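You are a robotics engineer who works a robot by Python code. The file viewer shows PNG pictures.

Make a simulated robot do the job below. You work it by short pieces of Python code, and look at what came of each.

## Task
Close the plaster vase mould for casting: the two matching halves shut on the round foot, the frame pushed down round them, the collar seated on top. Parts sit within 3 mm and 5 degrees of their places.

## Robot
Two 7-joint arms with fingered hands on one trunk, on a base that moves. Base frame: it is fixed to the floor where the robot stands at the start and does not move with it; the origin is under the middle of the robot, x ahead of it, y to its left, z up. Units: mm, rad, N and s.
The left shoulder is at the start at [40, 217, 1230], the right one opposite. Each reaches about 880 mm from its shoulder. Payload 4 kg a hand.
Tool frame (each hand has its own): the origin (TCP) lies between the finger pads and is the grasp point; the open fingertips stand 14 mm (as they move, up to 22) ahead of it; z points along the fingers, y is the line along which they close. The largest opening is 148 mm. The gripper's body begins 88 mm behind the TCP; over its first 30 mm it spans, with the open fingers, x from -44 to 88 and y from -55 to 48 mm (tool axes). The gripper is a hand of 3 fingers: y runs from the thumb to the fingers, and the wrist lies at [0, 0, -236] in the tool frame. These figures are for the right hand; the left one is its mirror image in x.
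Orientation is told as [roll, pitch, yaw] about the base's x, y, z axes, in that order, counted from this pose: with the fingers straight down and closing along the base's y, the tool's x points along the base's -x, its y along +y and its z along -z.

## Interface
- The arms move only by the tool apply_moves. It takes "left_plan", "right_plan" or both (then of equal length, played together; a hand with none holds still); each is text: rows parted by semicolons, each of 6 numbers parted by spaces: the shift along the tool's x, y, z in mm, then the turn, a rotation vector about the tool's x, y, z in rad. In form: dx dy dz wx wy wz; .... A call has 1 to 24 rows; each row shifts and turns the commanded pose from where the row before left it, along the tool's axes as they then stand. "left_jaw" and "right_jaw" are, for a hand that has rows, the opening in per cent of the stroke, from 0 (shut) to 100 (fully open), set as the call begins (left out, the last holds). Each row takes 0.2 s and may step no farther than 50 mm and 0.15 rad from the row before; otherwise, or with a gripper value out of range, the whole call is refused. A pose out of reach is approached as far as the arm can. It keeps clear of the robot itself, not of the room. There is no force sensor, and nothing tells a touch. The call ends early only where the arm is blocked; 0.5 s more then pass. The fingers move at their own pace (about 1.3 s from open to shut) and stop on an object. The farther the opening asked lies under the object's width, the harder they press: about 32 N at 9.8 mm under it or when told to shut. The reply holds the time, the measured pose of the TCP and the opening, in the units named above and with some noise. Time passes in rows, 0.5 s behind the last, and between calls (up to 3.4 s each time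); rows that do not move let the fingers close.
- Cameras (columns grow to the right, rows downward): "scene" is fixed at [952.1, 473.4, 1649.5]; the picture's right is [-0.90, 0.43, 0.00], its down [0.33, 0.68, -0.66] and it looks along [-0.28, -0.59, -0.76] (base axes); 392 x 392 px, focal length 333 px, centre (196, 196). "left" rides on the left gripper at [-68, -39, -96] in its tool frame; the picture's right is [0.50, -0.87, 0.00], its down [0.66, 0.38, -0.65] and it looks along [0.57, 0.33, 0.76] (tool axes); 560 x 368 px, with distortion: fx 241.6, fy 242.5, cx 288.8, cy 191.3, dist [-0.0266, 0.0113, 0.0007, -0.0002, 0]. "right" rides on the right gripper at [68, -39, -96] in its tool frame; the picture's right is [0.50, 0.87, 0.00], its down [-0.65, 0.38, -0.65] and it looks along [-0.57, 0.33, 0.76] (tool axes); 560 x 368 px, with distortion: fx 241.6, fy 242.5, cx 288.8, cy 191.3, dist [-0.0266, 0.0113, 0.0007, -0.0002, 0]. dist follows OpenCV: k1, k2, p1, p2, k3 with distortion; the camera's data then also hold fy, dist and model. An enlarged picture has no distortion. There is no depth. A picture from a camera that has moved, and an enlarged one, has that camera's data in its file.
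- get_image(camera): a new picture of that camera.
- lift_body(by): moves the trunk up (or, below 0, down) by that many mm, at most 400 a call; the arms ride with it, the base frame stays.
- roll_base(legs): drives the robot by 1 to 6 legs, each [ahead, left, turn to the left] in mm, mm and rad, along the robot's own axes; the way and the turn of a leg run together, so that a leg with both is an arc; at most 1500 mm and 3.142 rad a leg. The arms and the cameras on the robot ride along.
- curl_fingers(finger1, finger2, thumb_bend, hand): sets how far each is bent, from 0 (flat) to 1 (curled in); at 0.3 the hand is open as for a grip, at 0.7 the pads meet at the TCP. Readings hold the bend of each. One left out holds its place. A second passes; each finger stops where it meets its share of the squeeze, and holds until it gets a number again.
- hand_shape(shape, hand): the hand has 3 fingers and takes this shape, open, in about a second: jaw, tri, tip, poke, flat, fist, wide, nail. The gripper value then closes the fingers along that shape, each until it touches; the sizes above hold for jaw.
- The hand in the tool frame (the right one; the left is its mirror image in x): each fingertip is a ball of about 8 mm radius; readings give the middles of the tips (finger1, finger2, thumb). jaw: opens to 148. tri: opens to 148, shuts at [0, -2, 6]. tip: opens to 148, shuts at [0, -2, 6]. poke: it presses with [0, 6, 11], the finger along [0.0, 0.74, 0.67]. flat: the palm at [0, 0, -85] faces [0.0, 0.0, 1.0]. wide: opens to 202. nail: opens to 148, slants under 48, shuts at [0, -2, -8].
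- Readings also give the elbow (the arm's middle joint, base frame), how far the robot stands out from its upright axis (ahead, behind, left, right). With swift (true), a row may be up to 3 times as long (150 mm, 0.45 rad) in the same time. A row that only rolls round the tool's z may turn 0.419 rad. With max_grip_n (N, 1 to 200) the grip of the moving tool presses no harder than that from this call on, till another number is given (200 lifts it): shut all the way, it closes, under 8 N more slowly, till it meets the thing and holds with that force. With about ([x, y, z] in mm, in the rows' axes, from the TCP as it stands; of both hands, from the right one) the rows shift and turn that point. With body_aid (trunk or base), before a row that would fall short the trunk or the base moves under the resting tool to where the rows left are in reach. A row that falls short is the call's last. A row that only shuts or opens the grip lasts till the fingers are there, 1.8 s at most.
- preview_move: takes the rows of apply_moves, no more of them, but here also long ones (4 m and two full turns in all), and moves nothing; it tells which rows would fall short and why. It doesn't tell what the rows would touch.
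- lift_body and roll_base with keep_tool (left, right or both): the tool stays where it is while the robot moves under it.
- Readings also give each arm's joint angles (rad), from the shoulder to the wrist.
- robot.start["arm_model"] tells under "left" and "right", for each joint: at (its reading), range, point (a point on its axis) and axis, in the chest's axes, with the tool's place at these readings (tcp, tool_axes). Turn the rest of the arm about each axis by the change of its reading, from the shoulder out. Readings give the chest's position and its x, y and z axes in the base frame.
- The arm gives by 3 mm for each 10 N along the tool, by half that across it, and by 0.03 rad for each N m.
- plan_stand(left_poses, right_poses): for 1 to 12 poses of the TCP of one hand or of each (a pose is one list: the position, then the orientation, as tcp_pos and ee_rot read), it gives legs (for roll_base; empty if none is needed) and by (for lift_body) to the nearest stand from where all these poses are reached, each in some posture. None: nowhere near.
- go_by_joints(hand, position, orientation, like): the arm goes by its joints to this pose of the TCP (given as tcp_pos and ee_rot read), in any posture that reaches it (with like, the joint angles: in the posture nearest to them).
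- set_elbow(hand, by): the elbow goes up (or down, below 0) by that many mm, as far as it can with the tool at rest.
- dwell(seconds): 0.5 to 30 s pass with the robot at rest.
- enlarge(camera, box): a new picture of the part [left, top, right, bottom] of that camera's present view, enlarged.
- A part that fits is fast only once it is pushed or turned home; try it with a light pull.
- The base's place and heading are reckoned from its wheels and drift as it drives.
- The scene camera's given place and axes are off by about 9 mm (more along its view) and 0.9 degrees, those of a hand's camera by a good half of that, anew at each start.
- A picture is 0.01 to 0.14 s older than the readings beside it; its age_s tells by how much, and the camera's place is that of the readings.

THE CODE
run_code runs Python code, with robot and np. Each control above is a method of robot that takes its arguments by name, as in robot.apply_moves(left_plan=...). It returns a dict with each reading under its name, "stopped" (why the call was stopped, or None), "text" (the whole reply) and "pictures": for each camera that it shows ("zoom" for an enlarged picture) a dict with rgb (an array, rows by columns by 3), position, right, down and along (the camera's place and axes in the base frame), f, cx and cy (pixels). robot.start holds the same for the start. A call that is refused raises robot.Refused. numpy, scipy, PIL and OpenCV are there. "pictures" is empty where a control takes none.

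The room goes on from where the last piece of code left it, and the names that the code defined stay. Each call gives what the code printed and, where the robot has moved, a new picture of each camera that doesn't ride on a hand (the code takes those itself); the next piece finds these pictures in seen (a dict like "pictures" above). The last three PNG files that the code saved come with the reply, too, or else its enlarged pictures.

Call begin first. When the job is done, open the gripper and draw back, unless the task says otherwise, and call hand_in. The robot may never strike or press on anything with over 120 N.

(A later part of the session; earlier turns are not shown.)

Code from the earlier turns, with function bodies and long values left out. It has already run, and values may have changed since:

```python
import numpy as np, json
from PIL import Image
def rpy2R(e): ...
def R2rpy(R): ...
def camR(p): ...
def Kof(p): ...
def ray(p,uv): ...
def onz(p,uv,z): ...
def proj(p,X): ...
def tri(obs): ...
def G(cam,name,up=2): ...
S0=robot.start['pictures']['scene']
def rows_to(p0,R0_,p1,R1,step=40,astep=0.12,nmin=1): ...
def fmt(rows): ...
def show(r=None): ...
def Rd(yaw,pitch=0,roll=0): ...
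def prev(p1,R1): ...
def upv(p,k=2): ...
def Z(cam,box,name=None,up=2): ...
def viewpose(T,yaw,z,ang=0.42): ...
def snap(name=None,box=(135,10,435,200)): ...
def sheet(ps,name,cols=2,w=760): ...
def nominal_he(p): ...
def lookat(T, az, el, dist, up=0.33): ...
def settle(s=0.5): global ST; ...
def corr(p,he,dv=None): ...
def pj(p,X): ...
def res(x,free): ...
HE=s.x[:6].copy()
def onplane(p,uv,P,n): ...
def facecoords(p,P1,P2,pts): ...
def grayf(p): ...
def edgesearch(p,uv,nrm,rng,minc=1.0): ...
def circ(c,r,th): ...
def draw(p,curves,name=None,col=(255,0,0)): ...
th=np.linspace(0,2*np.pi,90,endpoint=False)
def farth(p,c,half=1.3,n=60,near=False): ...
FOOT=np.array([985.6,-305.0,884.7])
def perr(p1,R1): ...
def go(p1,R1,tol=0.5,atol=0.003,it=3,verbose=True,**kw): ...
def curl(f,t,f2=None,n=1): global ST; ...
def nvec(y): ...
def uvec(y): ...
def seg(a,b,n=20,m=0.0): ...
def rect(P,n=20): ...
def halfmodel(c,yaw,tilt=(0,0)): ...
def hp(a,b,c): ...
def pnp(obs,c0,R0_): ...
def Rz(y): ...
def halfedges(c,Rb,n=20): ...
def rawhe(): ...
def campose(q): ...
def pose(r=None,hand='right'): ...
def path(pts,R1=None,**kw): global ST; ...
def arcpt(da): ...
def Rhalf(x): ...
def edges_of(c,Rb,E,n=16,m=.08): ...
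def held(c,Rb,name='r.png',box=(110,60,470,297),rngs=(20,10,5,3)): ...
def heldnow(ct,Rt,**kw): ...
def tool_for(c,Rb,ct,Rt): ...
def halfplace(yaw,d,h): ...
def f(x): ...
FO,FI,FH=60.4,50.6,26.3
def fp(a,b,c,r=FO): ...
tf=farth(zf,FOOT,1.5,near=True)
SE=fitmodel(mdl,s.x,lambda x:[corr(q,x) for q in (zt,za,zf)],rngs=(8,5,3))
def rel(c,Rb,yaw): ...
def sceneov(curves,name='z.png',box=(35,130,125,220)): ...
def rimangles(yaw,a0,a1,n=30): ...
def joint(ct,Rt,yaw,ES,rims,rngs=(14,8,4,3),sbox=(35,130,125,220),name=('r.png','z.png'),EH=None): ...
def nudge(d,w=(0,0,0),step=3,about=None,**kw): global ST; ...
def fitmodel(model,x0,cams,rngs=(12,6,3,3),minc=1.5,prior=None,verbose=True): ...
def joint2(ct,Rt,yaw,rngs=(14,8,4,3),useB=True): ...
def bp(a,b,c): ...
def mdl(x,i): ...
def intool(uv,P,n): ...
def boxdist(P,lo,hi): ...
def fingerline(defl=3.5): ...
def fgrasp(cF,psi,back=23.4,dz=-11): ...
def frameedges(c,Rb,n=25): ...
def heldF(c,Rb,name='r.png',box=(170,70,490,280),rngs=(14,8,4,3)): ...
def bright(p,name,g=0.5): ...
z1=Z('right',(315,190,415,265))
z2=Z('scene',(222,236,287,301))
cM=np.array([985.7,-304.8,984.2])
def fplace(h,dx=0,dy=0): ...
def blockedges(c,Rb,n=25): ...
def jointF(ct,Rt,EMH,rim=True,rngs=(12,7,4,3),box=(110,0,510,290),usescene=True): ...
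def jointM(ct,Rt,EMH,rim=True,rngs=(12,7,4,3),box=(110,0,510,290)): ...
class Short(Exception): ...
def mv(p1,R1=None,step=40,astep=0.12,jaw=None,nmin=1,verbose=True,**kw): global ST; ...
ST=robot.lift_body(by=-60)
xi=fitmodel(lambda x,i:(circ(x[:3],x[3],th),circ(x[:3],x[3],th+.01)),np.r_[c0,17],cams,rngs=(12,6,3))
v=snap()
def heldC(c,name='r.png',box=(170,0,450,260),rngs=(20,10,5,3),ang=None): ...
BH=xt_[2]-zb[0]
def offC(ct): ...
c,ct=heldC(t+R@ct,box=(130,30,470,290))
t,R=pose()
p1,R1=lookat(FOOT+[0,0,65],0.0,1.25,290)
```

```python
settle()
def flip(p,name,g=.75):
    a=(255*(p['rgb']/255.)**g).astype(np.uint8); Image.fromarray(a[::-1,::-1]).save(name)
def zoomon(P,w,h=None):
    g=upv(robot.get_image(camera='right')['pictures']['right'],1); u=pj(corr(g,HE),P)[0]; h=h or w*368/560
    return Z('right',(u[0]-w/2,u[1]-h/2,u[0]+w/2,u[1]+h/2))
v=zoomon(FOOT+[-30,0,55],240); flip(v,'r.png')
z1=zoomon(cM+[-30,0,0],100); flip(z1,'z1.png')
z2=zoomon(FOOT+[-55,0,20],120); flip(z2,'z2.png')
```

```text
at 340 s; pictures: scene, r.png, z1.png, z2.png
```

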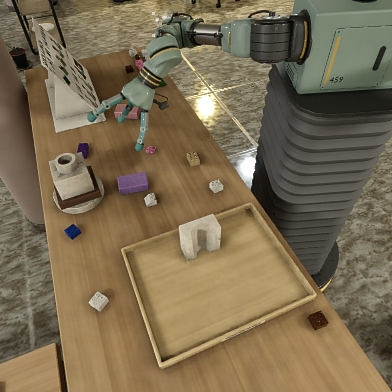

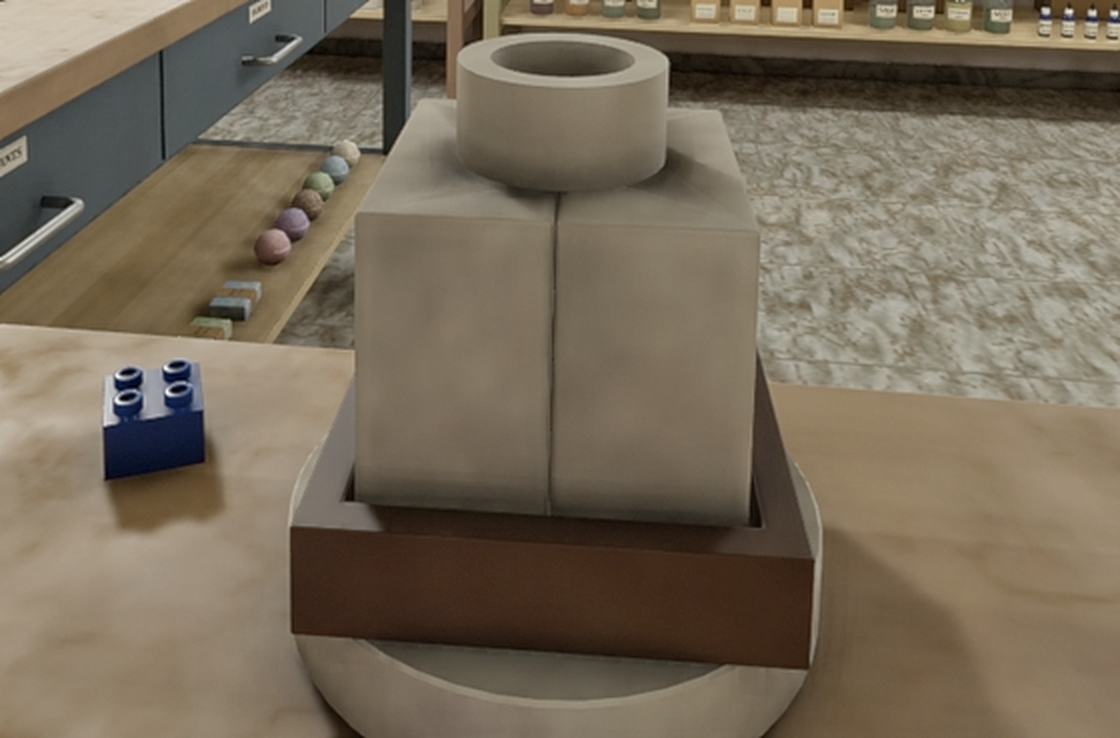

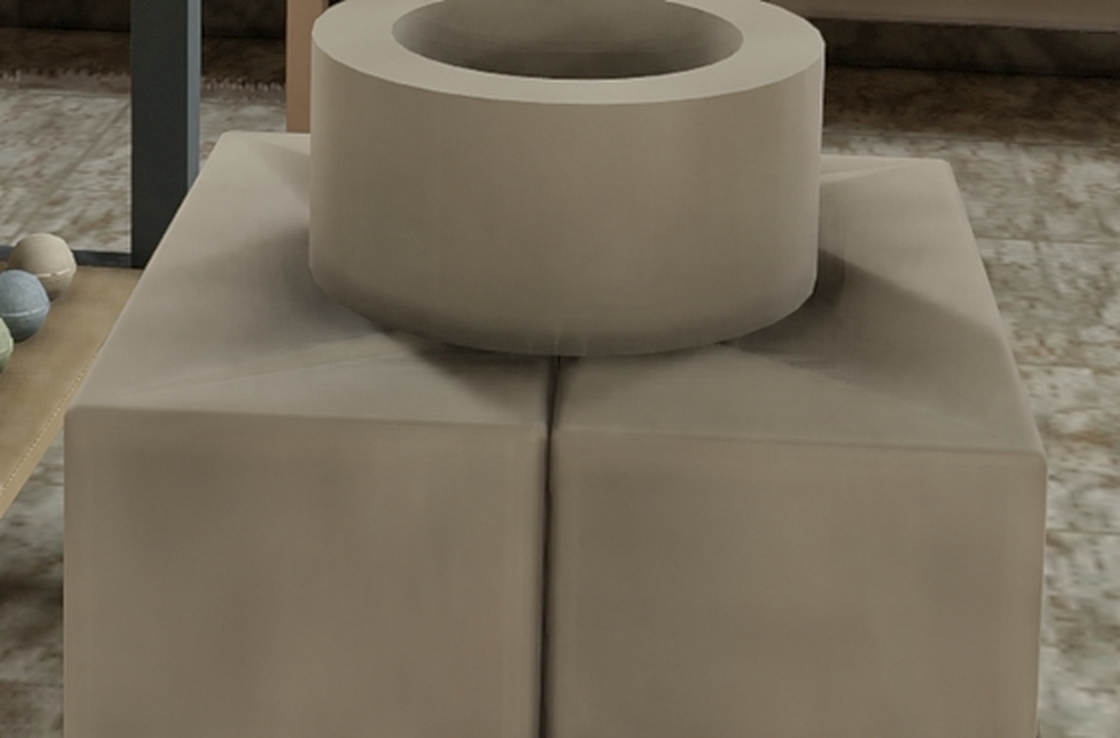

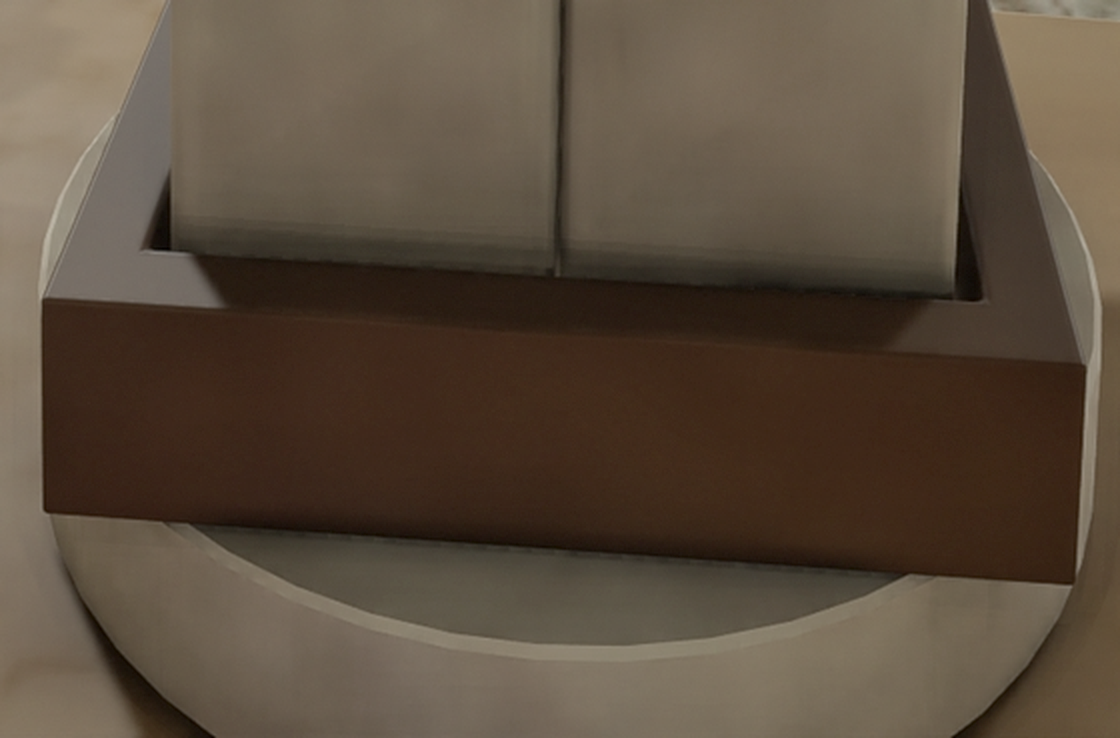

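```python
q=zoomon(FOOT+[-30,0,55],260); grayf(q)
qs=corr(Z('scene',(35,125,125,215)),SE)
tn=farth(q,FOOT,.9,near=True)
EM1=[(bp(-1,1,.05),bp(-1,1,.7)),(bp(-1,-1,.05),bp(-1,-1,.4)),(bp(-1,1,0),bp(1,1,0)),(bp(-1,-1,0),bp(1,-1,0)),(bp(1,1,0),bp(1,.75,0)),(bp(1,-1,0),bp(1,-.75,0))]
EF1=[(fp(-1,-1,1),fp(-1,1,1)),(fp(-1,-1,0),fp(-1,1,0)),(fp(-1,1,0),fp(-1,1,1)),(fp(-1,-1,0),fp(-1,-1,1))]
EM2=[(bp(-1,-1,0),bp(-.5,-1,0)),(bp(1,-1,0),bp(1,1,0)),(bp(-1,-1,0),bp(-1,-.3,0)),(bp(-1,1,0.05),bp(-1,1,.7))]
EF2=[(fp(-1,1,1),fp(1,1,1)),(fp(-1,-1,0),fp(-1,1,0)),(fp(1,1,0),fp(1,1,1))]
def mdl(x,i):
    L=[edges_of(np.r_[x[0:2],cM[2]],Rz(x[2]),(EM1,EM2)[i]),edges_of(x[3:6],Rz(x[6]),(EF1,EF2)[i]),(circ(x[7:10],xi[3],th),circ(x[7:10],xi[3],th+.01))]
    ta=tn if i==0 else tf
    L.append((circ([*FOOT[:2],861],75,ta),circ([*FOOT[:2],861],75,ta+.01)))
    return np.vstack([l[0] for l in L]),np.vstack([l[1] for l in L])
x=fitmodel(mdl,np.r_[cM[:2],0,cM[:2],912,0,cM[:2],1011.5,np.zeros(6)],lambda x:[corr(q,HE,x[10:]),qs],rngs=(12,7,4,3),prior=lambda x:np.r_[x[10:13]/1,x[13:]/.002])
print('mould-foot',x[:2]-FOOT[:2],'yaw',x[2],'| frame-foot',x[3:5]-FOOT[:2],'bottom z',x[5]-FH,'yaw',x[6],'| collar-mould',x[7:9]-x[:2],'underside above top',x[9]-BH-cM[2])
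mv([850,-300,1110],Rd(-0.1),astep=.1)
mv([780,-150,1150],Rd(0.9),astep=.12)
mv([560,150,1175],Rd(1.2),astep=.12,jaw=100); settle(1.0)
now=robot.get_image(camera='scene')['pictures']['scene']['rgb']
sheet([S0['rgb'],now],'s.png')
Z('scene',(35,125,125,215),'z.png');
```

```text
fit [ 984.581 -306.537   -0.006  986.508 -306.442  910.709    0.005  986.21  -305.702 1010.847    1.723   -1.054   -1.554   -0.001   -0.002   -0.001] n 483 med 0.31
mould-foot [-1.019 -1.537] yaw -0.006108569099885281 | frame-foot [ 0.908 -1.442] bottom z 884.4091787524594 yaw 0.004991868349589951 | collar-mould [1.629 0.834] underside above top -0.1700373353555733
t 342.0 pos [851.3, -299.1, 1110.1] rot [0.001, -0.002, -0.096] w 127.5 q [1.358, 2.182, -1.267, 1.791, -2.11, 2.044, 1.831] el [643.7, -488.0, 1317.1] stop None
t 344.3 pos [781.2, -147.9, 1151.6] rot [-0.005, 0.001, 0.896] w 127.5 q [1.08, 1.937, -0.824, 2.046, -2.047, 2.164, 1.333] el [707.7, -416.1, 1334.9] stop None
t 347.1 pos [559.5, 148.2, 1178.6] rot [0.007, -0.007, 1.198] w 146.3 q [1.689, 0.822, -1.218, 1.979, -2.299, 2.496, 1.824] el [733.2, -47.2, 1310.7] stop None
at 348 s; pictures: scene, s.png, z.png
```

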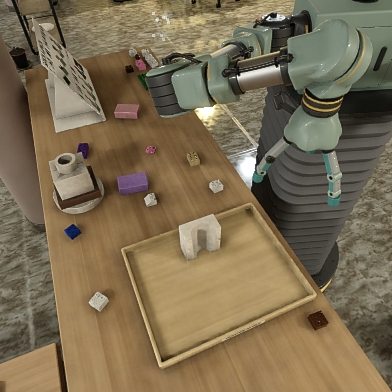

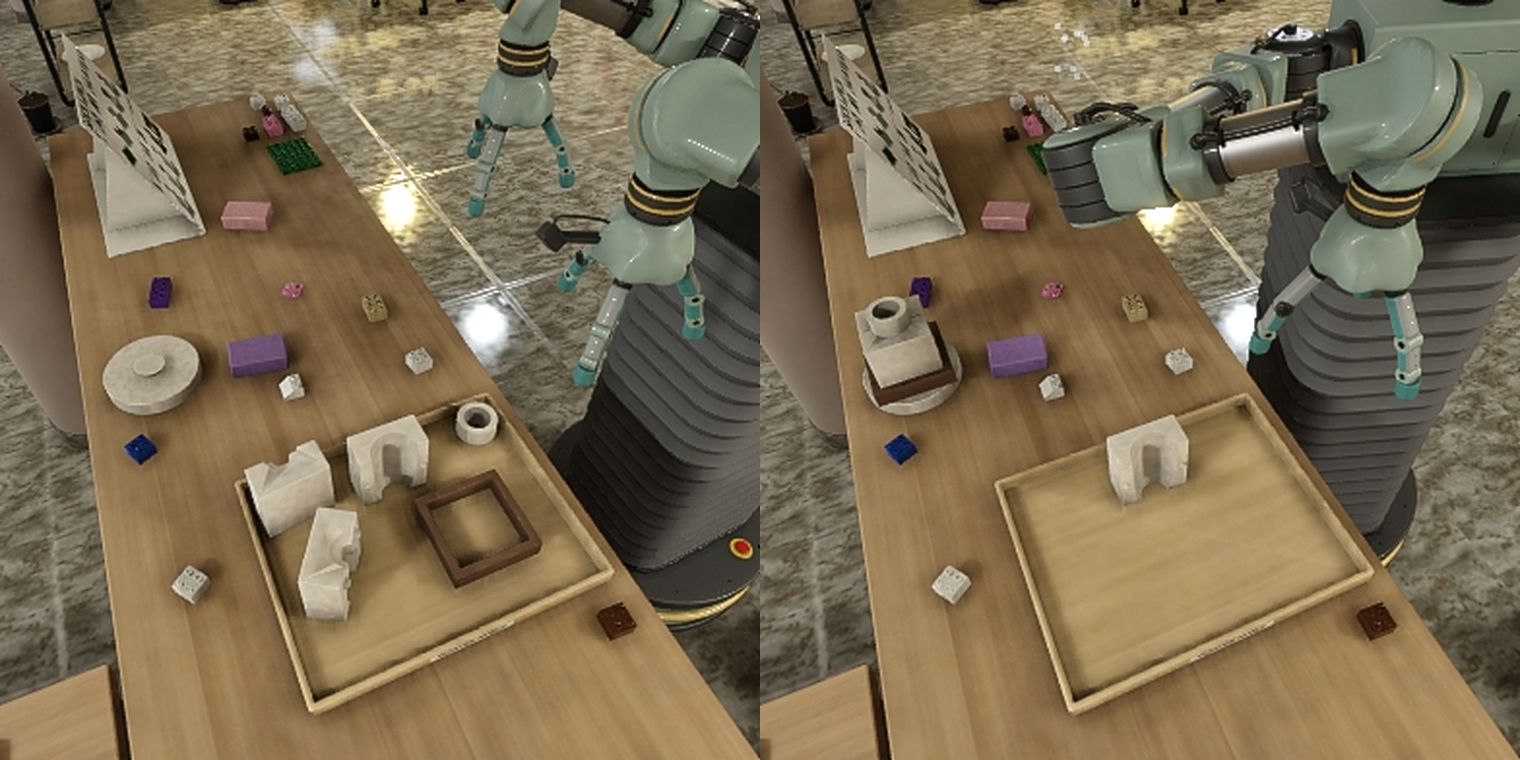

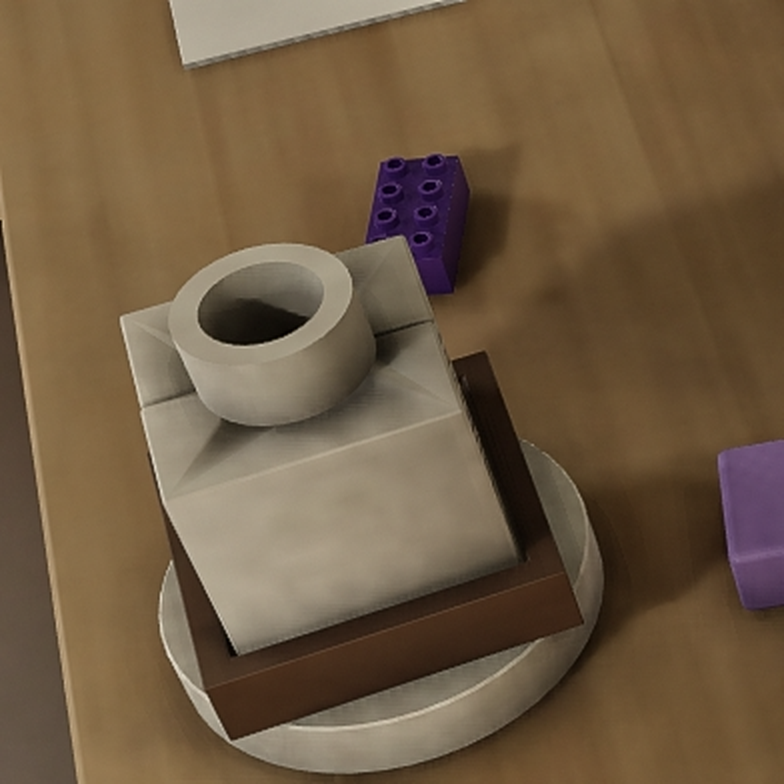

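Request:
hand_in()

```text
Handed in.
```

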